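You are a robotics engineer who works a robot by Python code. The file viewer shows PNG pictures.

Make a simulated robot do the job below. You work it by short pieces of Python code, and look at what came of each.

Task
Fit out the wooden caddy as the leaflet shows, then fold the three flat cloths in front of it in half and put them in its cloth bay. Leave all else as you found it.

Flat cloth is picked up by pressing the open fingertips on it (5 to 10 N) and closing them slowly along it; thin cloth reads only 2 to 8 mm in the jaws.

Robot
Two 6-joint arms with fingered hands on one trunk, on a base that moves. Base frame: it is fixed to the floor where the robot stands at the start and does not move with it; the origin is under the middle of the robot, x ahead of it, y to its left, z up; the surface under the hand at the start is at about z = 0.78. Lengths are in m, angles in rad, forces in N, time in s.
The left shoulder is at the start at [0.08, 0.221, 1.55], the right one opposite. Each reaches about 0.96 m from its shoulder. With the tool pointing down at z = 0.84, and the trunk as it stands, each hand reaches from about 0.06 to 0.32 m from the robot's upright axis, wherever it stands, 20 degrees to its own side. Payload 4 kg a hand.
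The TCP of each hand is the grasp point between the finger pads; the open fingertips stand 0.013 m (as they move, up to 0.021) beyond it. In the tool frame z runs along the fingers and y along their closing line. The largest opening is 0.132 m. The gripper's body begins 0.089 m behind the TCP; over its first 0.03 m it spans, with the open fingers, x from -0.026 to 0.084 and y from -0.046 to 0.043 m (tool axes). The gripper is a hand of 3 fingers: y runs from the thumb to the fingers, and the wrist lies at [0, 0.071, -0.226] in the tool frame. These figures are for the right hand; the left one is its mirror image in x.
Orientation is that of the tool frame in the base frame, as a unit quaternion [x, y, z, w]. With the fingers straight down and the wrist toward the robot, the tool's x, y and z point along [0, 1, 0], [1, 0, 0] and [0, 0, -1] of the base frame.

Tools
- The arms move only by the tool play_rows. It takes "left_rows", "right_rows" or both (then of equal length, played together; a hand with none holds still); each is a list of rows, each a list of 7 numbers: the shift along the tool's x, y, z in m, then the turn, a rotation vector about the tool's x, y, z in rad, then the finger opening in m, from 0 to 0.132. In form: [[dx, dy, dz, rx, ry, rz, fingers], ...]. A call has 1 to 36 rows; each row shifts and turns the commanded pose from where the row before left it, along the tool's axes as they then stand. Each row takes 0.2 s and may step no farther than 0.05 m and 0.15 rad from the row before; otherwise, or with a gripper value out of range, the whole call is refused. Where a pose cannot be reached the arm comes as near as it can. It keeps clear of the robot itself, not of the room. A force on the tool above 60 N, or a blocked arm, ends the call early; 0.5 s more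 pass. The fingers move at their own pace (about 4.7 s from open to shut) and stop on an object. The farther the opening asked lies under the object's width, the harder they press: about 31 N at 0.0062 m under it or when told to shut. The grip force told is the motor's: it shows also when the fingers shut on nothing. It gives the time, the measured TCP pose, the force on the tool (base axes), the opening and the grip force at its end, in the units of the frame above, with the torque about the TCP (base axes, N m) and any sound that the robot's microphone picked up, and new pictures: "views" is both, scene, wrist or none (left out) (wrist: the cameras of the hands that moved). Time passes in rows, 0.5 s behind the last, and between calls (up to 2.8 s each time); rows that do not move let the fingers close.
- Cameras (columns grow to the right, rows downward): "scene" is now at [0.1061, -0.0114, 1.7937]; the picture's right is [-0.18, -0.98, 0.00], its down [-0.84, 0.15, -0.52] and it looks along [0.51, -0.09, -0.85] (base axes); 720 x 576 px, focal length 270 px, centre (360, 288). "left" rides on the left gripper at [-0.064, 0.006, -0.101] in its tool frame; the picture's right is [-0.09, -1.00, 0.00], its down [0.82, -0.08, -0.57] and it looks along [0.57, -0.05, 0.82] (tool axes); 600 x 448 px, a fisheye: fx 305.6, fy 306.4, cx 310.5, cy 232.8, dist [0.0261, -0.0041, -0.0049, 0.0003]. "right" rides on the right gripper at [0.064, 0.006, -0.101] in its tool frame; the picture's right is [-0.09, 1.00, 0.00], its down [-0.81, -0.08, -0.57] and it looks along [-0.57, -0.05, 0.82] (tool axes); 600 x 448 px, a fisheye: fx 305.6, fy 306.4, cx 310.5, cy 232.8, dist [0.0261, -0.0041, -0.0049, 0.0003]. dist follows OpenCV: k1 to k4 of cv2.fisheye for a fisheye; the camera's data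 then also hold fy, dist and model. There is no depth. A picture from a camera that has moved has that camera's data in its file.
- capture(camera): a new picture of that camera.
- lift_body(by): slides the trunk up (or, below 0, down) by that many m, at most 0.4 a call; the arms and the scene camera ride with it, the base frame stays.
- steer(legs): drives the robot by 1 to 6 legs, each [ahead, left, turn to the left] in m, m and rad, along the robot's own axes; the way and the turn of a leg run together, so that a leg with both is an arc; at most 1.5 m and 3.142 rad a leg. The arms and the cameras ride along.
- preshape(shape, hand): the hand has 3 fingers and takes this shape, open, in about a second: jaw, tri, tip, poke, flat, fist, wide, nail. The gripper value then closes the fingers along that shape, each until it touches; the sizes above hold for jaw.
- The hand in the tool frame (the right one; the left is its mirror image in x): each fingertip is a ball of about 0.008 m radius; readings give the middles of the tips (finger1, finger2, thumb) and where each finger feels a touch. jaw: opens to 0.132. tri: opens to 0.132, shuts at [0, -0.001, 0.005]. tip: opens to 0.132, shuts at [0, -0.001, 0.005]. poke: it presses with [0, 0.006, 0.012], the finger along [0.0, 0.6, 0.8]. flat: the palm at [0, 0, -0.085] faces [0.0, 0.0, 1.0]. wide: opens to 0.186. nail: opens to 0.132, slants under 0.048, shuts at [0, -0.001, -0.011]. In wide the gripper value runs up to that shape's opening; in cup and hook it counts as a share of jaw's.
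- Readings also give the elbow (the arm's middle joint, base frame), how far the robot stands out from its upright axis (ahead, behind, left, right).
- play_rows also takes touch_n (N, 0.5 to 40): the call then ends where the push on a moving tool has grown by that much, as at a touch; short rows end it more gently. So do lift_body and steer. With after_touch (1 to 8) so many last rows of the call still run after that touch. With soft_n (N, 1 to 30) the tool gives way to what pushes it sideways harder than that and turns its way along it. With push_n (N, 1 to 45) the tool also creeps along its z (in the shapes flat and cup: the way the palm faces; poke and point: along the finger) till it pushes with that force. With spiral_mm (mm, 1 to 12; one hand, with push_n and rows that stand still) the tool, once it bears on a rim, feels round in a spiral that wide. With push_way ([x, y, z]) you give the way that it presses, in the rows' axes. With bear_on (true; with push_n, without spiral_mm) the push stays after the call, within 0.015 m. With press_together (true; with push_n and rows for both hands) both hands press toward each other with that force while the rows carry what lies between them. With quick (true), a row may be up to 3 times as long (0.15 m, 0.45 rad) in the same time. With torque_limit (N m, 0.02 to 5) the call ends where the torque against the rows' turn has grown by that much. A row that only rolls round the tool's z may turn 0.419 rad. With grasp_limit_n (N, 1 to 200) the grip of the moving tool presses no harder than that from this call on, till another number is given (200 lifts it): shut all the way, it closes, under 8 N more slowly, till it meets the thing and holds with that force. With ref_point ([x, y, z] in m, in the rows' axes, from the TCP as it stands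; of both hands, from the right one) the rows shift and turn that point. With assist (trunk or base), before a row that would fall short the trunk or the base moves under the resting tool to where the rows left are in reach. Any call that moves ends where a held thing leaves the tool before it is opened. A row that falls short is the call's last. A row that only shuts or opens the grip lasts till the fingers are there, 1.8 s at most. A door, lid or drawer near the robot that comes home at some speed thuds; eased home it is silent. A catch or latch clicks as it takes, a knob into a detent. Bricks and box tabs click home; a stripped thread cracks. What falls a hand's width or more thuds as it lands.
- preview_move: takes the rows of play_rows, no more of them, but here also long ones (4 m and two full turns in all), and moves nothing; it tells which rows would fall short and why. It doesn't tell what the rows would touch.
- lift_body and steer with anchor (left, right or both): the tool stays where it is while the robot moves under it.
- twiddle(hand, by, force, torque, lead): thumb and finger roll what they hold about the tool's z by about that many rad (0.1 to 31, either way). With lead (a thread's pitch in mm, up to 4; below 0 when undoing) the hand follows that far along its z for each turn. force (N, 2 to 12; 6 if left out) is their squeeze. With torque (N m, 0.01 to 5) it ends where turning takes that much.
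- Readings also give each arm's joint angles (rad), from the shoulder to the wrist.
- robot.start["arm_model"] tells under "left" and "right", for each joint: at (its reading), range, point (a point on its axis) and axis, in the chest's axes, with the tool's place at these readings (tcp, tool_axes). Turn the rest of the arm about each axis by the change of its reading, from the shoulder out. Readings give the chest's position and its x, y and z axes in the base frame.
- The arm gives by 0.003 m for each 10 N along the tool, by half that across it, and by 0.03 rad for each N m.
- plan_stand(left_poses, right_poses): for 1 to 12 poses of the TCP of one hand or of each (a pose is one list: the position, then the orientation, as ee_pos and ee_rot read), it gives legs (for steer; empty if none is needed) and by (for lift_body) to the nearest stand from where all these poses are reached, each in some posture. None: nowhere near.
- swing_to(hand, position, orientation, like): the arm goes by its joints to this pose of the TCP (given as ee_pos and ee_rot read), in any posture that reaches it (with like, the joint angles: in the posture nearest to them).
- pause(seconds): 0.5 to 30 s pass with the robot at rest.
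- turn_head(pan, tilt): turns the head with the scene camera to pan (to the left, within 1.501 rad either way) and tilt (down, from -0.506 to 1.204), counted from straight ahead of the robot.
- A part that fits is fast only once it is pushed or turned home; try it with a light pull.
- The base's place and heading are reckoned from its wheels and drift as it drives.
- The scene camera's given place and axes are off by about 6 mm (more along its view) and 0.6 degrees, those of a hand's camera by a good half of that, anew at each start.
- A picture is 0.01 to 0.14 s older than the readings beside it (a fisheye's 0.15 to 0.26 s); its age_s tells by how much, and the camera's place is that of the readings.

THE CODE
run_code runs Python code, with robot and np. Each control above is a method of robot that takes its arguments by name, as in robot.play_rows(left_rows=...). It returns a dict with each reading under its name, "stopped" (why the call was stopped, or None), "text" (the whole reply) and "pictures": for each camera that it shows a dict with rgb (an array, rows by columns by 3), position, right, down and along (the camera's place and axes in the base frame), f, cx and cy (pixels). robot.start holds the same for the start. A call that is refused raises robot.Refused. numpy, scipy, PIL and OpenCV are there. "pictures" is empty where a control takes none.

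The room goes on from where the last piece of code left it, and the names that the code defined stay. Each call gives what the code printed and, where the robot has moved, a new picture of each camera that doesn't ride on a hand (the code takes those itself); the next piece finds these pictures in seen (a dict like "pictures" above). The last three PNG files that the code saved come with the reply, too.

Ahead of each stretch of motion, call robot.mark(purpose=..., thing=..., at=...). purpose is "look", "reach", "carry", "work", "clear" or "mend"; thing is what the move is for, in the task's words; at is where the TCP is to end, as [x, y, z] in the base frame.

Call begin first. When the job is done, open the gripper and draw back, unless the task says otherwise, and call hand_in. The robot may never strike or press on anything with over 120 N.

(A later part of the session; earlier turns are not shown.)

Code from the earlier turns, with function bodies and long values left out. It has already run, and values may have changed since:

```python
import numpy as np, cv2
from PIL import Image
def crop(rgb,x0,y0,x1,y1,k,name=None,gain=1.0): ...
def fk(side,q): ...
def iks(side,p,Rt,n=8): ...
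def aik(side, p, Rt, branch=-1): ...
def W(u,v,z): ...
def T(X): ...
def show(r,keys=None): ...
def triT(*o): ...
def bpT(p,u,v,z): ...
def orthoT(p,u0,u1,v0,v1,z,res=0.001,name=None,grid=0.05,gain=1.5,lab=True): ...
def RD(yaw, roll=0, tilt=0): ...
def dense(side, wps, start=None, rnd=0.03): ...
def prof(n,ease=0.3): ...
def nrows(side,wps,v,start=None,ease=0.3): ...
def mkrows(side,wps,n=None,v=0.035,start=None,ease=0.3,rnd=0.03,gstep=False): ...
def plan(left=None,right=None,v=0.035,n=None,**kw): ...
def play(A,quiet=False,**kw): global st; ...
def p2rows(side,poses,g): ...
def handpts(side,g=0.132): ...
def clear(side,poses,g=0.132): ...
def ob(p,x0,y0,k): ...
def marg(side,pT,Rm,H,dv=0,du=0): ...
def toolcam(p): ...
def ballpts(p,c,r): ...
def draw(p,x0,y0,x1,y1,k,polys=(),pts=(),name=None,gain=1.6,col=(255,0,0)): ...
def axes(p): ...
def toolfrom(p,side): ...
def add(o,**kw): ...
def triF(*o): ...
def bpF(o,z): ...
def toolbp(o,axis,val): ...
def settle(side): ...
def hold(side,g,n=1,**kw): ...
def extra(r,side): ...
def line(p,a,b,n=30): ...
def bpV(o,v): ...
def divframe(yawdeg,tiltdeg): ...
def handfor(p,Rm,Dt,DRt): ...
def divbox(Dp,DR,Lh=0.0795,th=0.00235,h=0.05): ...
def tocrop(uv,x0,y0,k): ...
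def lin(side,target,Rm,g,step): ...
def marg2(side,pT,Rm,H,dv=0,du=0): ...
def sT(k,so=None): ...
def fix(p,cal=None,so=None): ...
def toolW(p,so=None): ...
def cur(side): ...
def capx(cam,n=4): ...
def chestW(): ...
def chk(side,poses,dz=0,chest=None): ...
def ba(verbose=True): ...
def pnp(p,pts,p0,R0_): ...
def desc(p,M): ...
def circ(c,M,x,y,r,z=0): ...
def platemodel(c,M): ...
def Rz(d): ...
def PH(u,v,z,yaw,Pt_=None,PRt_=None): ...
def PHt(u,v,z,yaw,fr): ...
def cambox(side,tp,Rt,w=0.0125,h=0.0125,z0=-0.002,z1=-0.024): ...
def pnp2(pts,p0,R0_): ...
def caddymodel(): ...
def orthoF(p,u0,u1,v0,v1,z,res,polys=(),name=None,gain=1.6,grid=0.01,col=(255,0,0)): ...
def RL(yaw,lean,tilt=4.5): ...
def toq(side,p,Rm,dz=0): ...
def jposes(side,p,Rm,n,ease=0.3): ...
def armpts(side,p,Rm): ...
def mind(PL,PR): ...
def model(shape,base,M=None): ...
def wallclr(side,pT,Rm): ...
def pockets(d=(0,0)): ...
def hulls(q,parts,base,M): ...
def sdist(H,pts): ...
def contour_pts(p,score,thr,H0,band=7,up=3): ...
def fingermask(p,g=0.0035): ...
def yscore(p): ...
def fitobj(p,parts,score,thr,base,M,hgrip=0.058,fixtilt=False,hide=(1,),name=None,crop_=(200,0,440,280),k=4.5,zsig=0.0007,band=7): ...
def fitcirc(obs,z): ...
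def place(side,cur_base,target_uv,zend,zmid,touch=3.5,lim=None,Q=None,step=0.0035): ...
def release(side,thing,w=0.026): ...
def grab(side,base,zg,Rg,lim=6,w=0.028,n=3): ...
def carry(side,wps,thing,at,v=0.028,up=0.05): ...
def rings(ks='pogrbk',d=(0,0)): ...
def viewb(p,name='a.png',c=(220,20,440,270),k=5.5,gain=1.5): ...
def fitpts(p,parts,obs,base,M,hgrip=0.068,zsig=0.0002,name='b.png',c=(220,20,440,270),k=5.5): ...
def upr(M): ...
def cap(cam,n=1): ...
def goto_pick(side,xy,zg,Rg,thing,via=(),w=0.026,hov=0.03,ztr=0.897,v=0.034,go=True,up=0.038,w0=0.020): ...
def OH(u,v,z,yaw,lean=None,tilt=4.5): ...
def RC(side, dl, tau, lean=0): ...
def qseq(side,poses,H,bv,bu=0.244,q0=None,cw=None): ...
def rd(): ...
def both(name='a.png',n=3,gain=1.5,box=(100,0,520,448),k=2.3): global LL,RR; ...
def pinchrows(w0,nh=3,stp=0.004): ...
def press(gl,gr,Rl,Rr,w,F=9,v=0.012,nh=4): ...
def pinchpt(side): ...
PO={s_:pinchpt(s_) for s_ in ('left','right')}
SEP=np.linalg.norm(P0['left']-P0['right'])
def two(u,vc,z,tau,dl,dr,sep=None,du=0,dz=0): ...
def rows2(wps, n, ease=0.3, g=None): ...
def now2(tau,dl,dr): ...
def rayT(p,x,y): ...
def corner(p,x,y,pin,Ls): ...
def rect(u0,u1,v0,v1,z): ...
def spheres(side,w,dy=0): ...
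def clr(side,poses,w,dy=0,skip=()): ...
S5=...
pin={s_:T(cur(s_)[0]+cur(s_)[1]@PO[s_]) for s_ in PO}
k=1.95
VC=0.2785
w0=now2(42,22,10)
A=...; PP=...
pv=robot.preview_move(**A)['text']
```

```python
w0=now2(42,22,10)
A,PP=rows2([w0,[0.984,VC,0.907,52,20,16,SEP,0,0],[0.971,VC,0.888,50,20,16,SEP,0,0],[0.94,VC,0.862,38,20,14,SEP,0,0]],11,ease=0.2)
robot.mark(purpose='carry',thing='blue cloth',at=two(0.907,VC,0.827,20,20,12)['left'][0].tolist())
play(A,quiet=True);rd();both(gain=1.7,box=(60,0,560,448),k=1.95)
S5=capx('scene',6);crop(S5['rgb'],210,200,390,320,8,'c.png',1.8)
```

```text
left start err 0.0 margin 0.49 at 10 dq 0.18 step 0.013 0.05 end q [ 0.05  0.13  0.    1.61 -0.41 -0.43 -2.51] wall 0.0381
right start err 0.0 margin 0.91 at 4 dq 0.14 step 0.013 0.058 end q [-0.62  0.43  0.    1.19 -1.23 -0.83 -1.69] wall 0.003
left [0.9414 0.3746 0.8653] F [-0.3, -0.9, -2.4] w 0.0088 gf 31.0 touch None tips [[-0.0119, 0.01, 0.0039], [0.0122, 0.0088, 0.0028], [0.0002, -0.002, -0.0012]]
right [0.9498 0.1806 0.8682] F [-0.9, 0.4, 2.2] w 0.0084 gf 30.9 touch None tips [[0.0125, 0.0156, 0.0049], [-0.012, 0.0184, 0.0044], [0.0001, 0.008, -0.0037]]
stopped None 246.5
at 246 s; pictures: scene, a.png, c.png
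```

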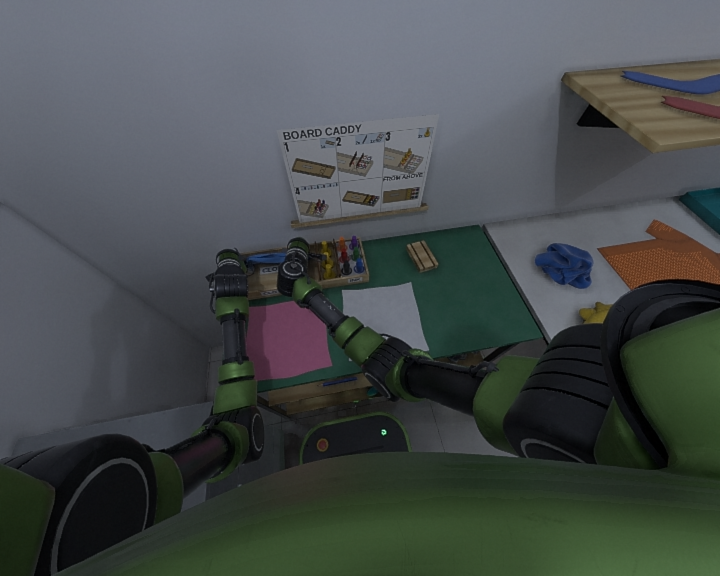

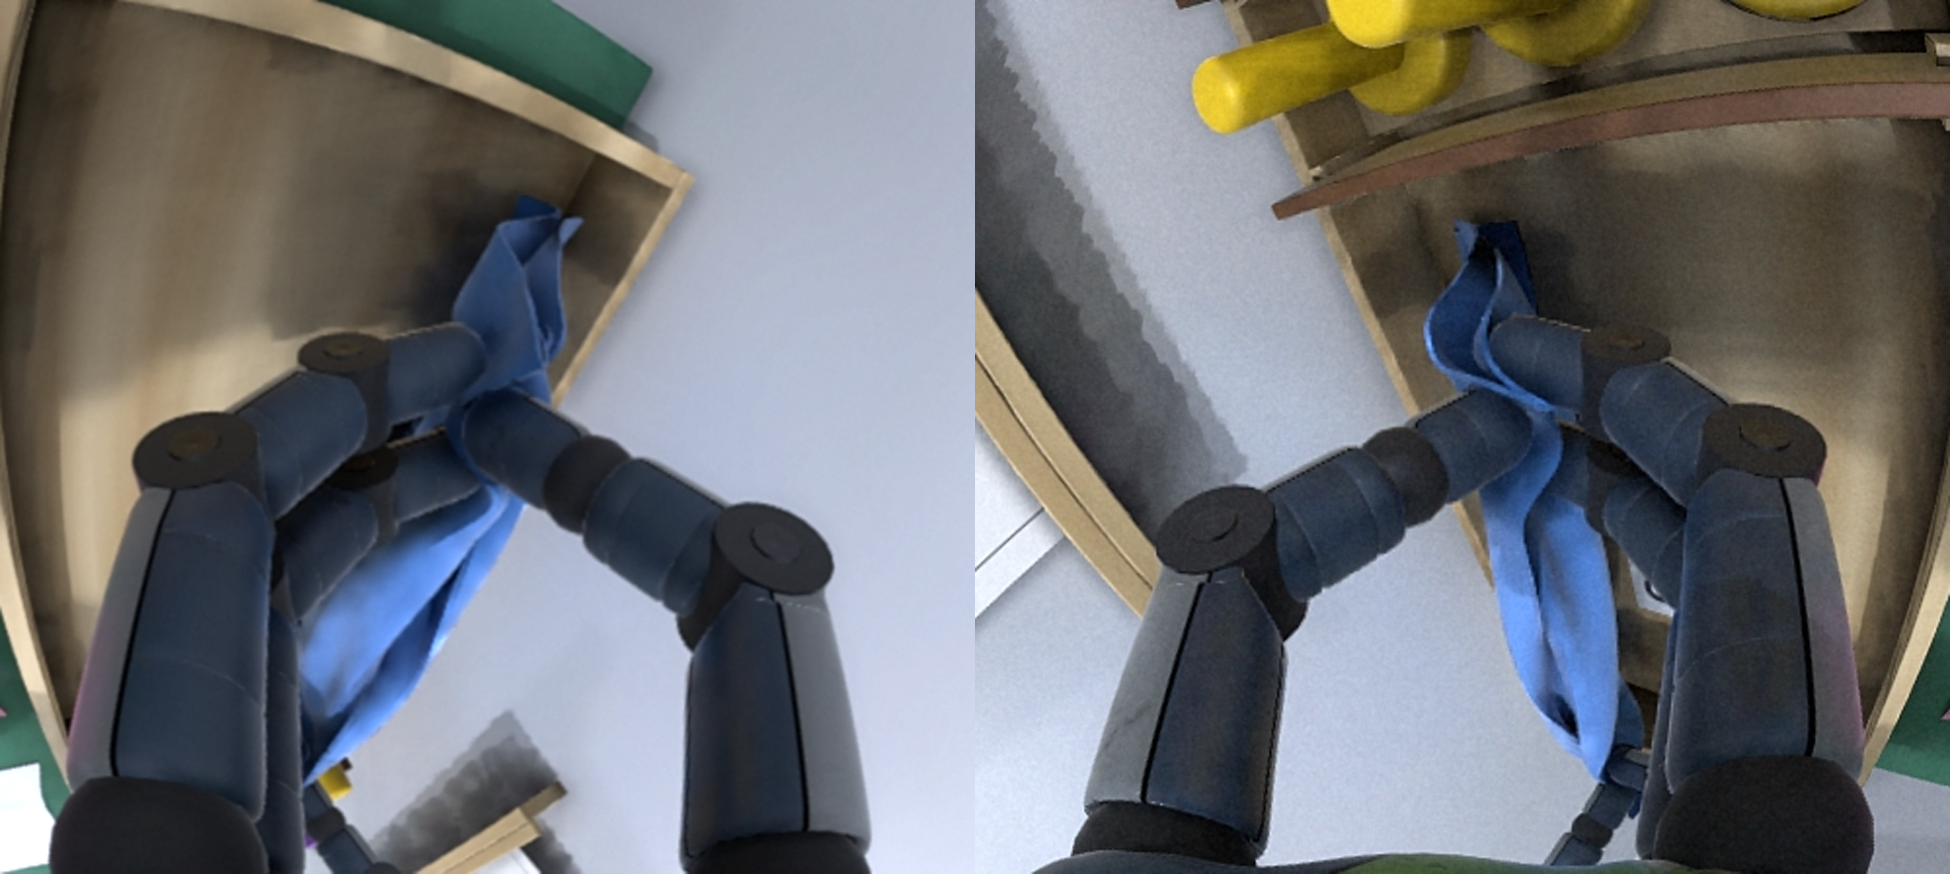

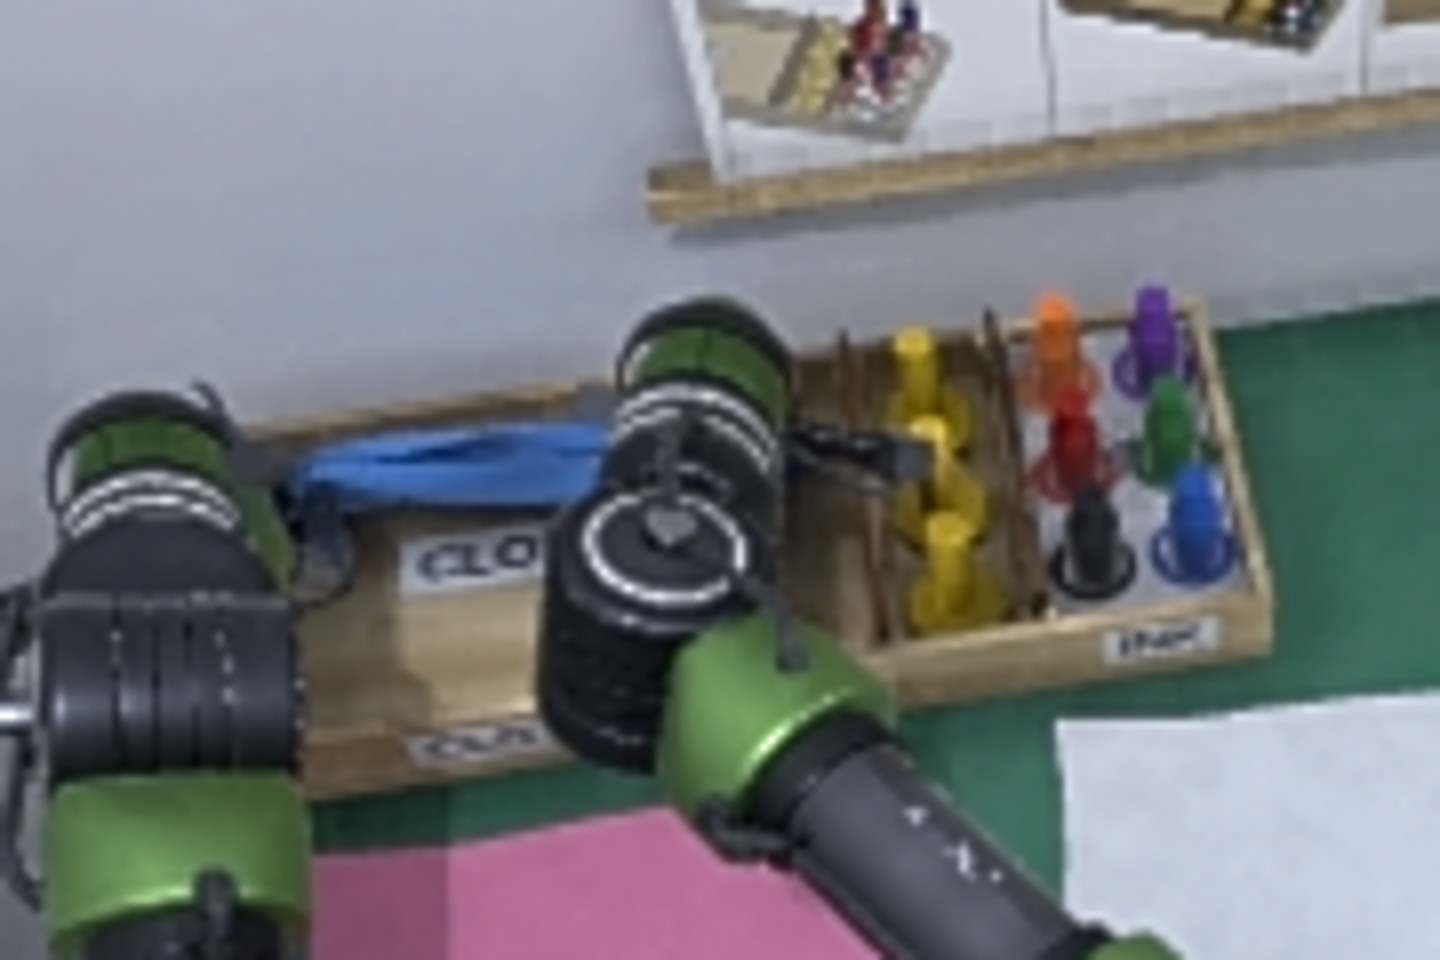

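```python
both(n=10,gain=2.4,box=(260,80,400,230),k=6.8)
k=1.95
print(bpF((LL,60+520/k,197/k),0.796),bpF((LL,60+557/k,208/k),0.796),bpF((RR,60+(1518-975)/k,222/k),0.796),bpF((RR,60+(1478-975)/k,225/k),0.796))
```

```text
[0.9882 0.4042 0.796 ] [1.0055 0.4046 0.796 ] [0.975  0.1641 0.796 ] [0.9902 0.1634 0.796 ]
at 246 s; pictures: a.png
```

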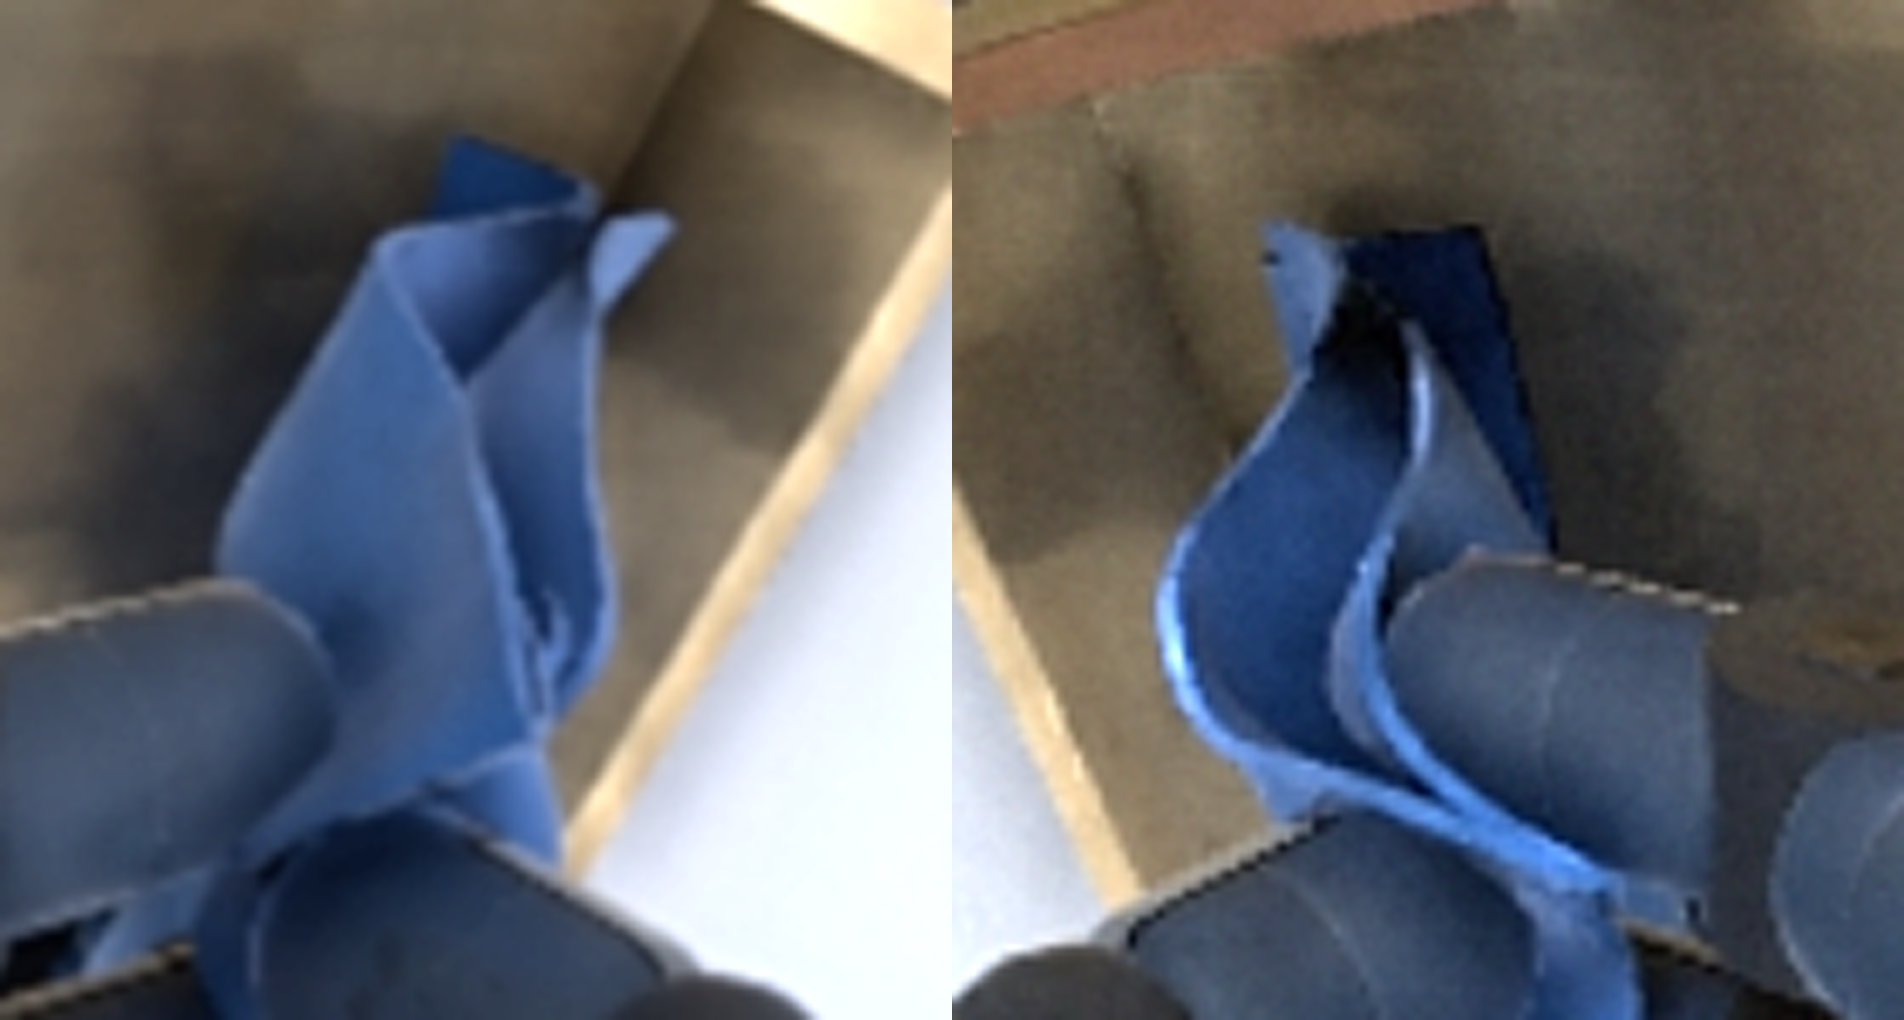

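```python
w0=now2(38,20,14)
A,PP=rows2([w0,[0.915,VC,0.845,27,20,13,SEP,0,0],[0.902,VC,0.832,20,20,12,SEP,0,0]],7,ease=0.25)
print([clr(s_,PP[s_],0.0,PO[s_][1])[0] for s_ in PP],[clr(s_,PP[s_][-1:],0.022)[0] for s_ in PP])
play(A,quiet=True);rd();both(gain=1.9,box=(160,40,480,400),k=3)
```

```text
left start err 0.0 margin 0.28 at 6 dq 0.06 step 0.008 0.054 end q [ 0.05  0.18  0.    1.61 -0.25 -0.77 -2.72] wall 0.0789
right start err 0.0 margin 0.95 at 6 dq 0.08 step 0.009 0.054 end q [-0.6   0.46  0.    1.2  -0.83 -0.95 -2.05] wall 0.0435
[('front', (0.008, 6)), ('front', (0.008, 6))] [('front', (0.0018, 0)), ('front', (0.0088, 0))]
left [0.9053 0.3744 0.8351] F [0.0, -1.2, -2.4] w 0.0088 gf 31.1 touch None tips [[-0.0119, 0.01, 0.0039], [0.0122, 0.0088, 0.0028], [0.0002, -0.002, -0.0012]]
right [0.9134 0.1816 0.8358] F [-0.4, 0.6, 1.5] w 0.0084 gf 31.3 touch None tips [[0.0125, 0.0156, 0.0049], [-0.012, 0.0184, 0.0044], [0.0001, 0.008, -0.0037]]
stopped None 248.5
at 248 s; pictures: scene, a.png
```

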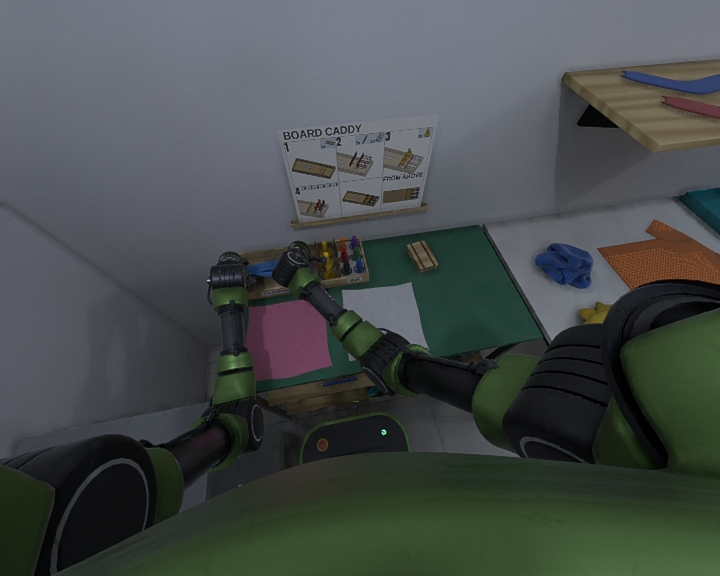

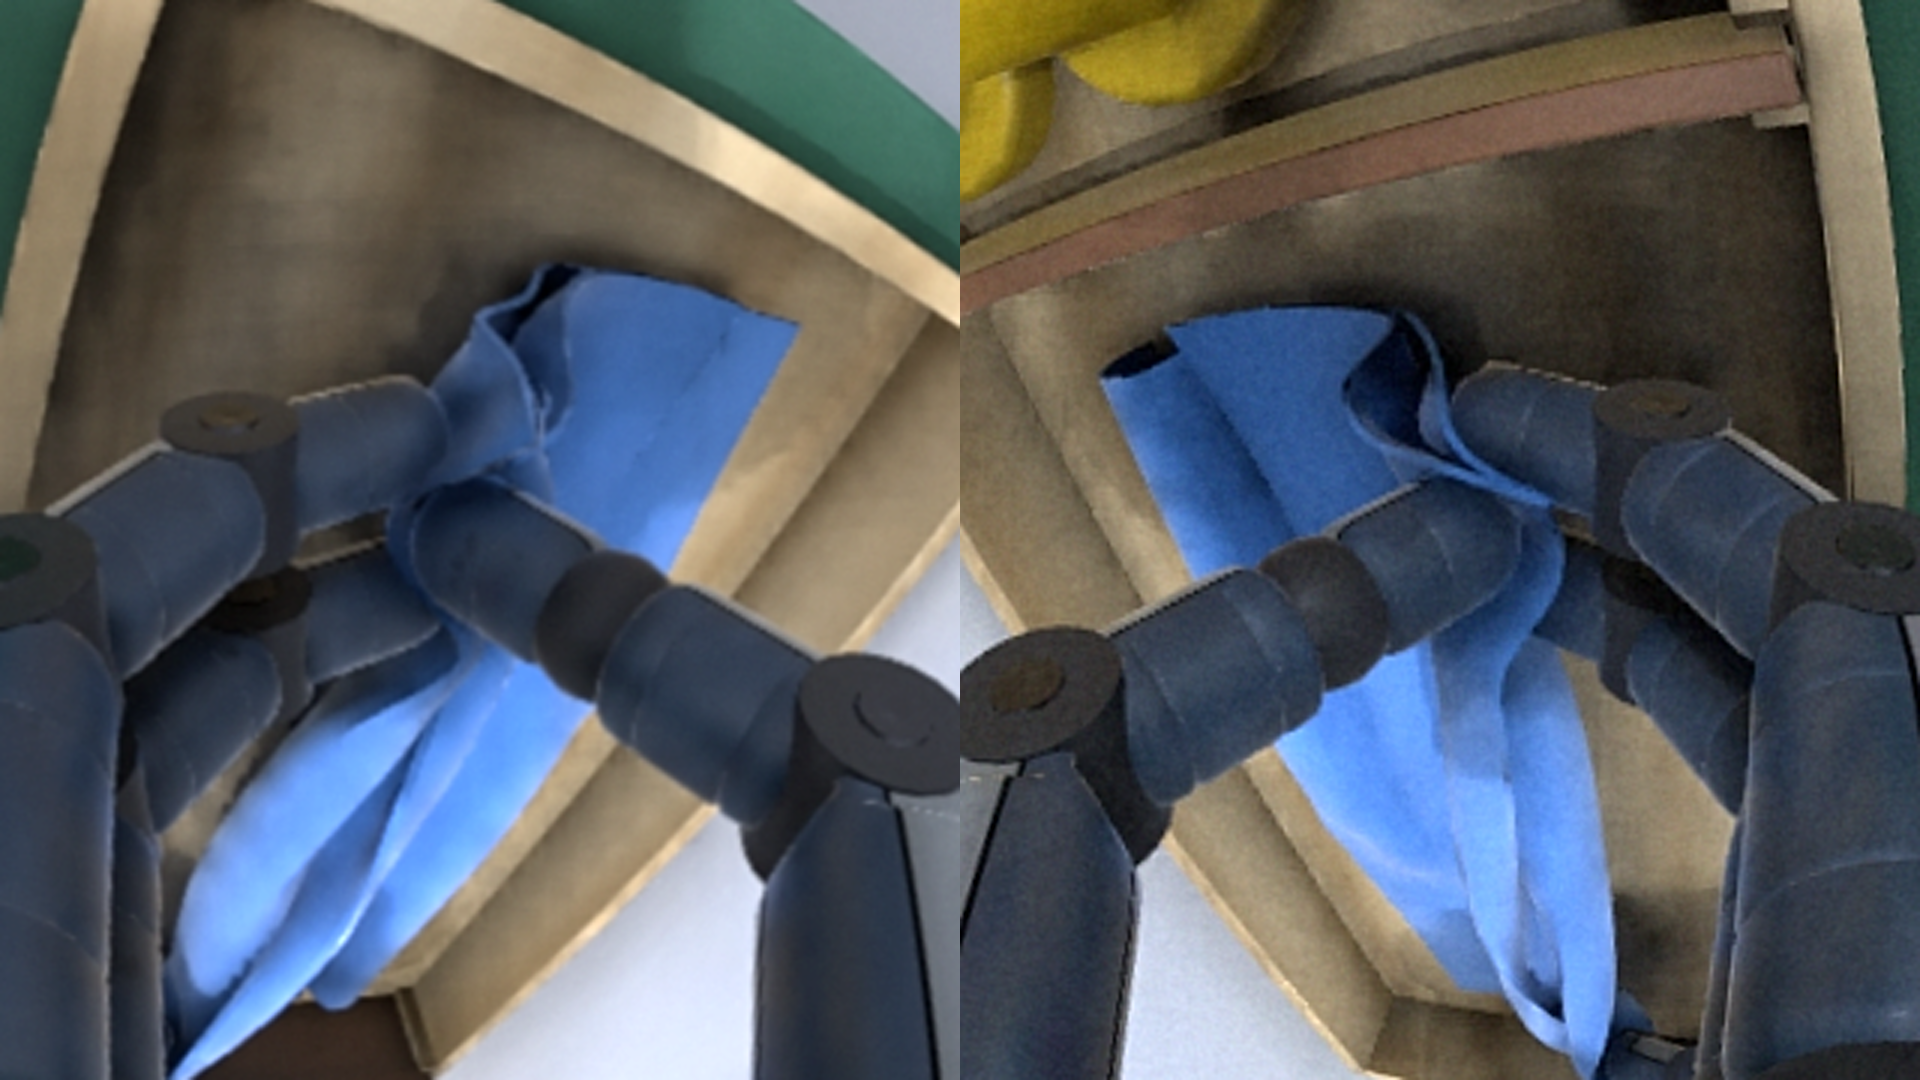

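```python
def bayview(name='b.png',z=0.798,n=8,gain=1.8):
    global LL,RR
    LL=capx('left',n);RR=capx('right',n)
    a=orthoF(LL,0.84,1.03,0.12,0.45,z,0.00022,gain=gain,grid=0.02);b=orthoF(RR,0.84,1.03,0.12,0.45,z,0.00022,gain=gain,grid=0.02)
    Image.fromarray(np.vstack([a,b])).save(name)
bayview()
both(n=10,gain=2.3,box=(190,110,350,260),k=6)
```

```text
at 248 s; pictures: b.png, a.png
```

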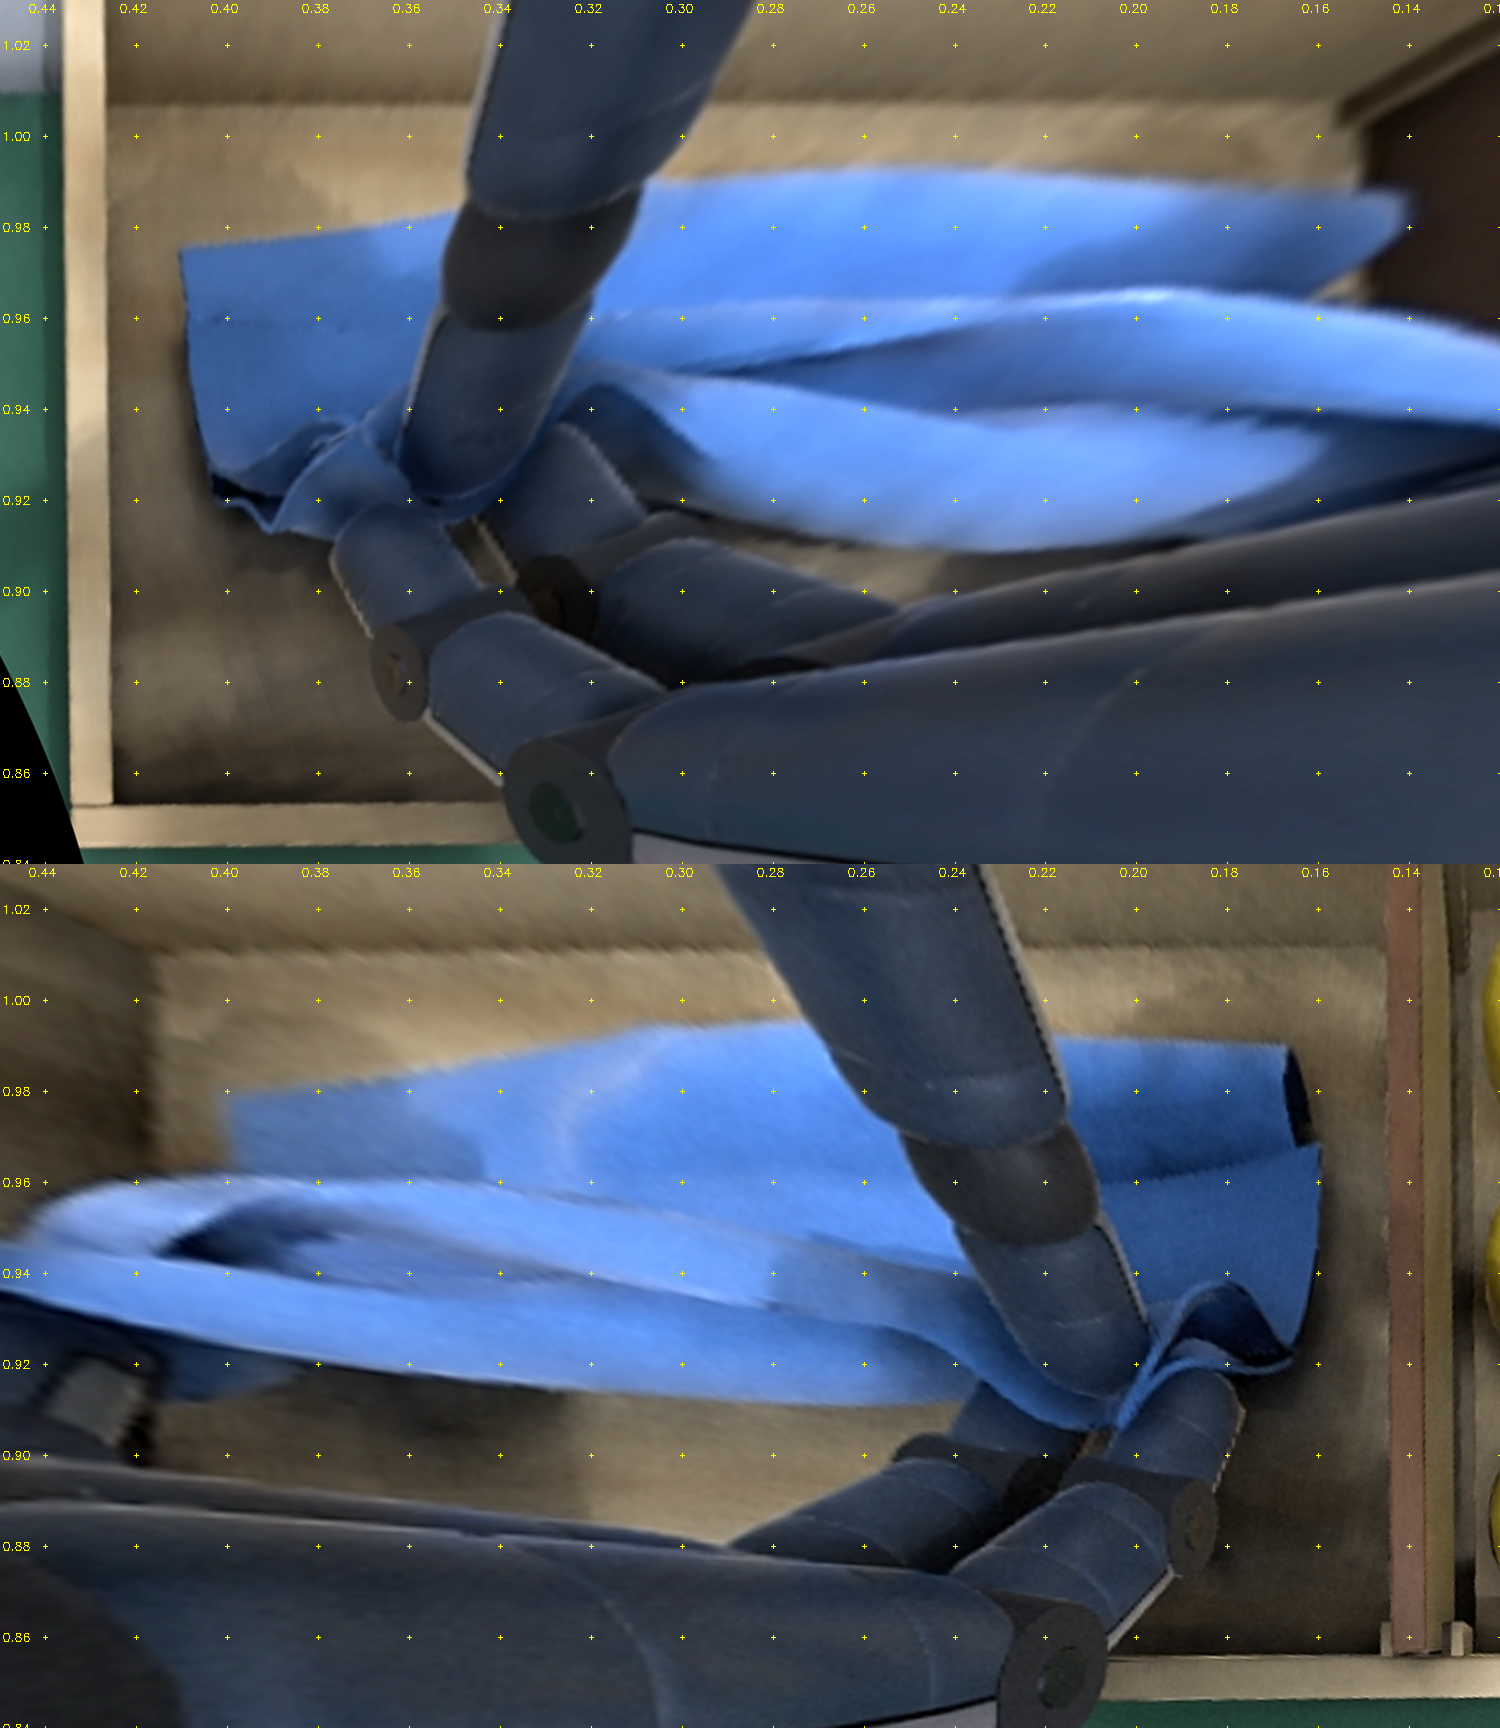

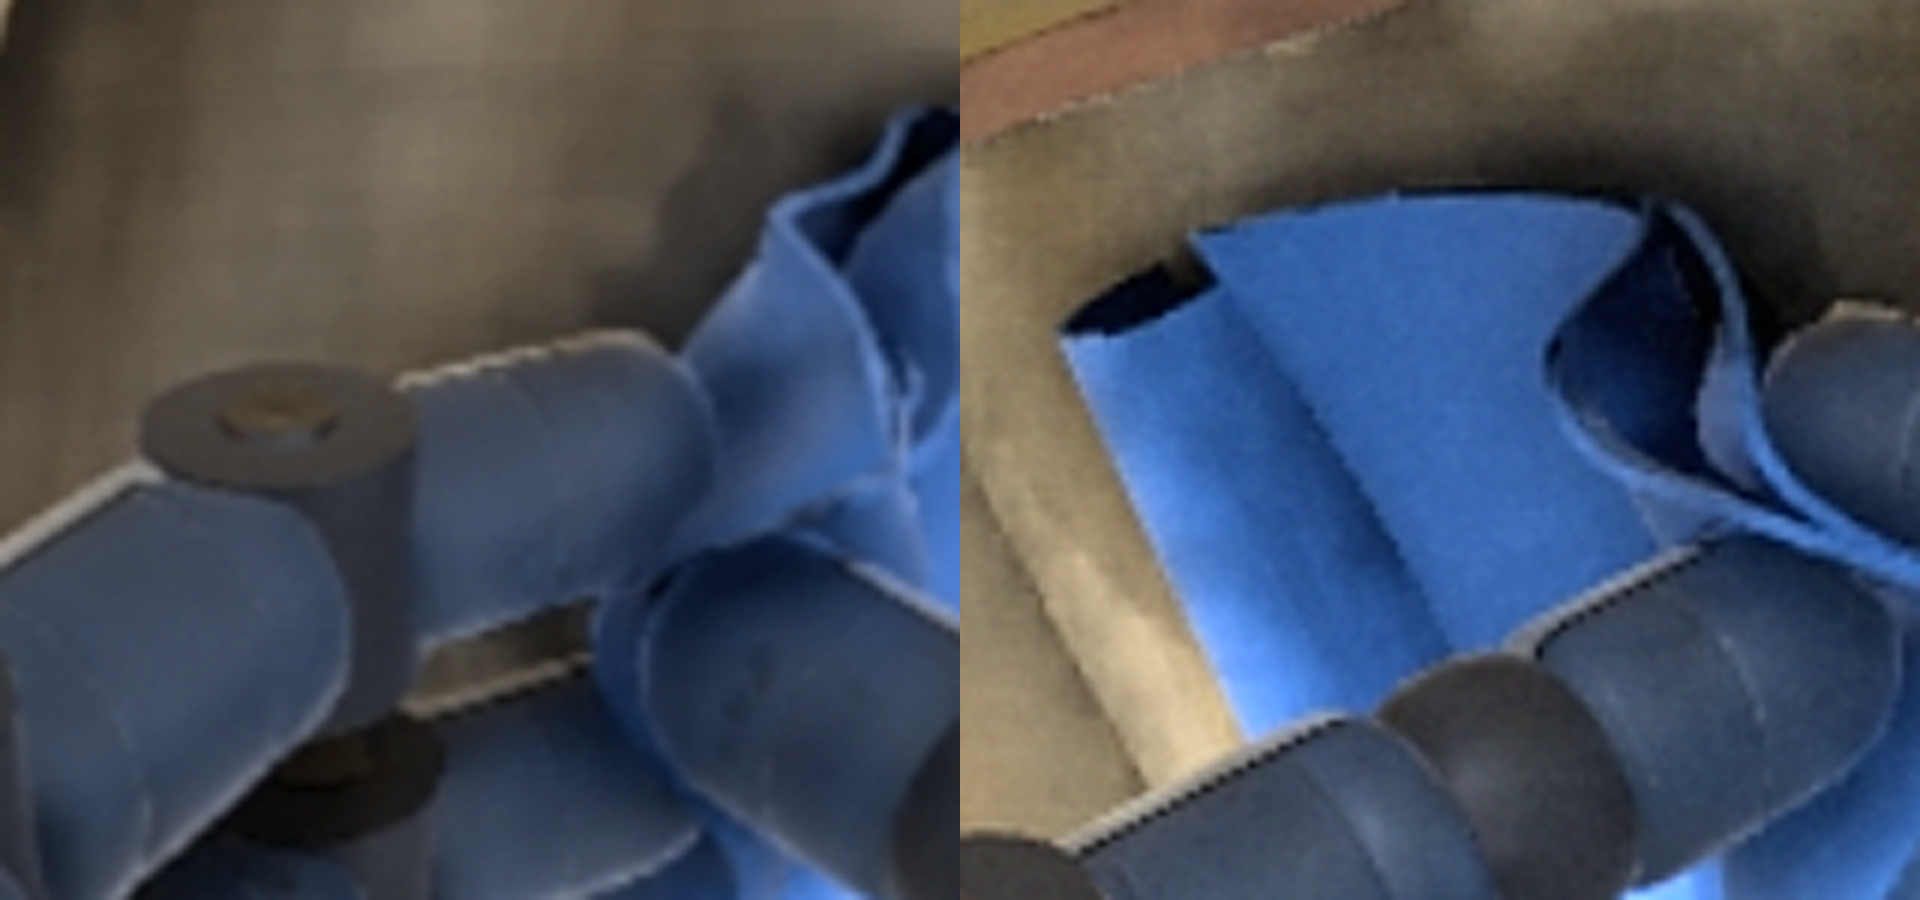

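```python
robot.mark(purpose='clear',thing='blue cloth',at=(cur('left')[0]+[0,0,0.004]).tolist())
A={}
for s_ in ('left','right'):
    p,M=cur(s_);d=M.T@np.array([0,0,0.003 if s_=='left' else 0.0])
    A[s_+'_rows']=[[*map(float,d),0,0,0,0.024],[0,0,0,0,0,0,0.024]]
play(A,quiet=True);rd();both(gain=1.9,box=(160,40,480,400),k=3);bayview()
```

```text
left [0.9052 0.3749 0.8376] F [0.0, -0.8, -2.2] w 0.0242 gf 0.0 touch None tips [[-0.0117, 0.0199, 0.0051], [0.0123, 0.0199, 0.0049], [0.0002, -0.0231, 0.0052]]
right [0.9135 0.1815 0.8359] F [-0.4, 0.0, 1.6] w 0.0244 gf 0.2 touch None tips [[0.0114, 0.0197, 0.0052], [-0.0116, 0.0209, 0.0054], [0.0002, -0.0227, 0.0054]]
stopped None 249.5
at 250 s; pictures: scene, a.png, b.png
```

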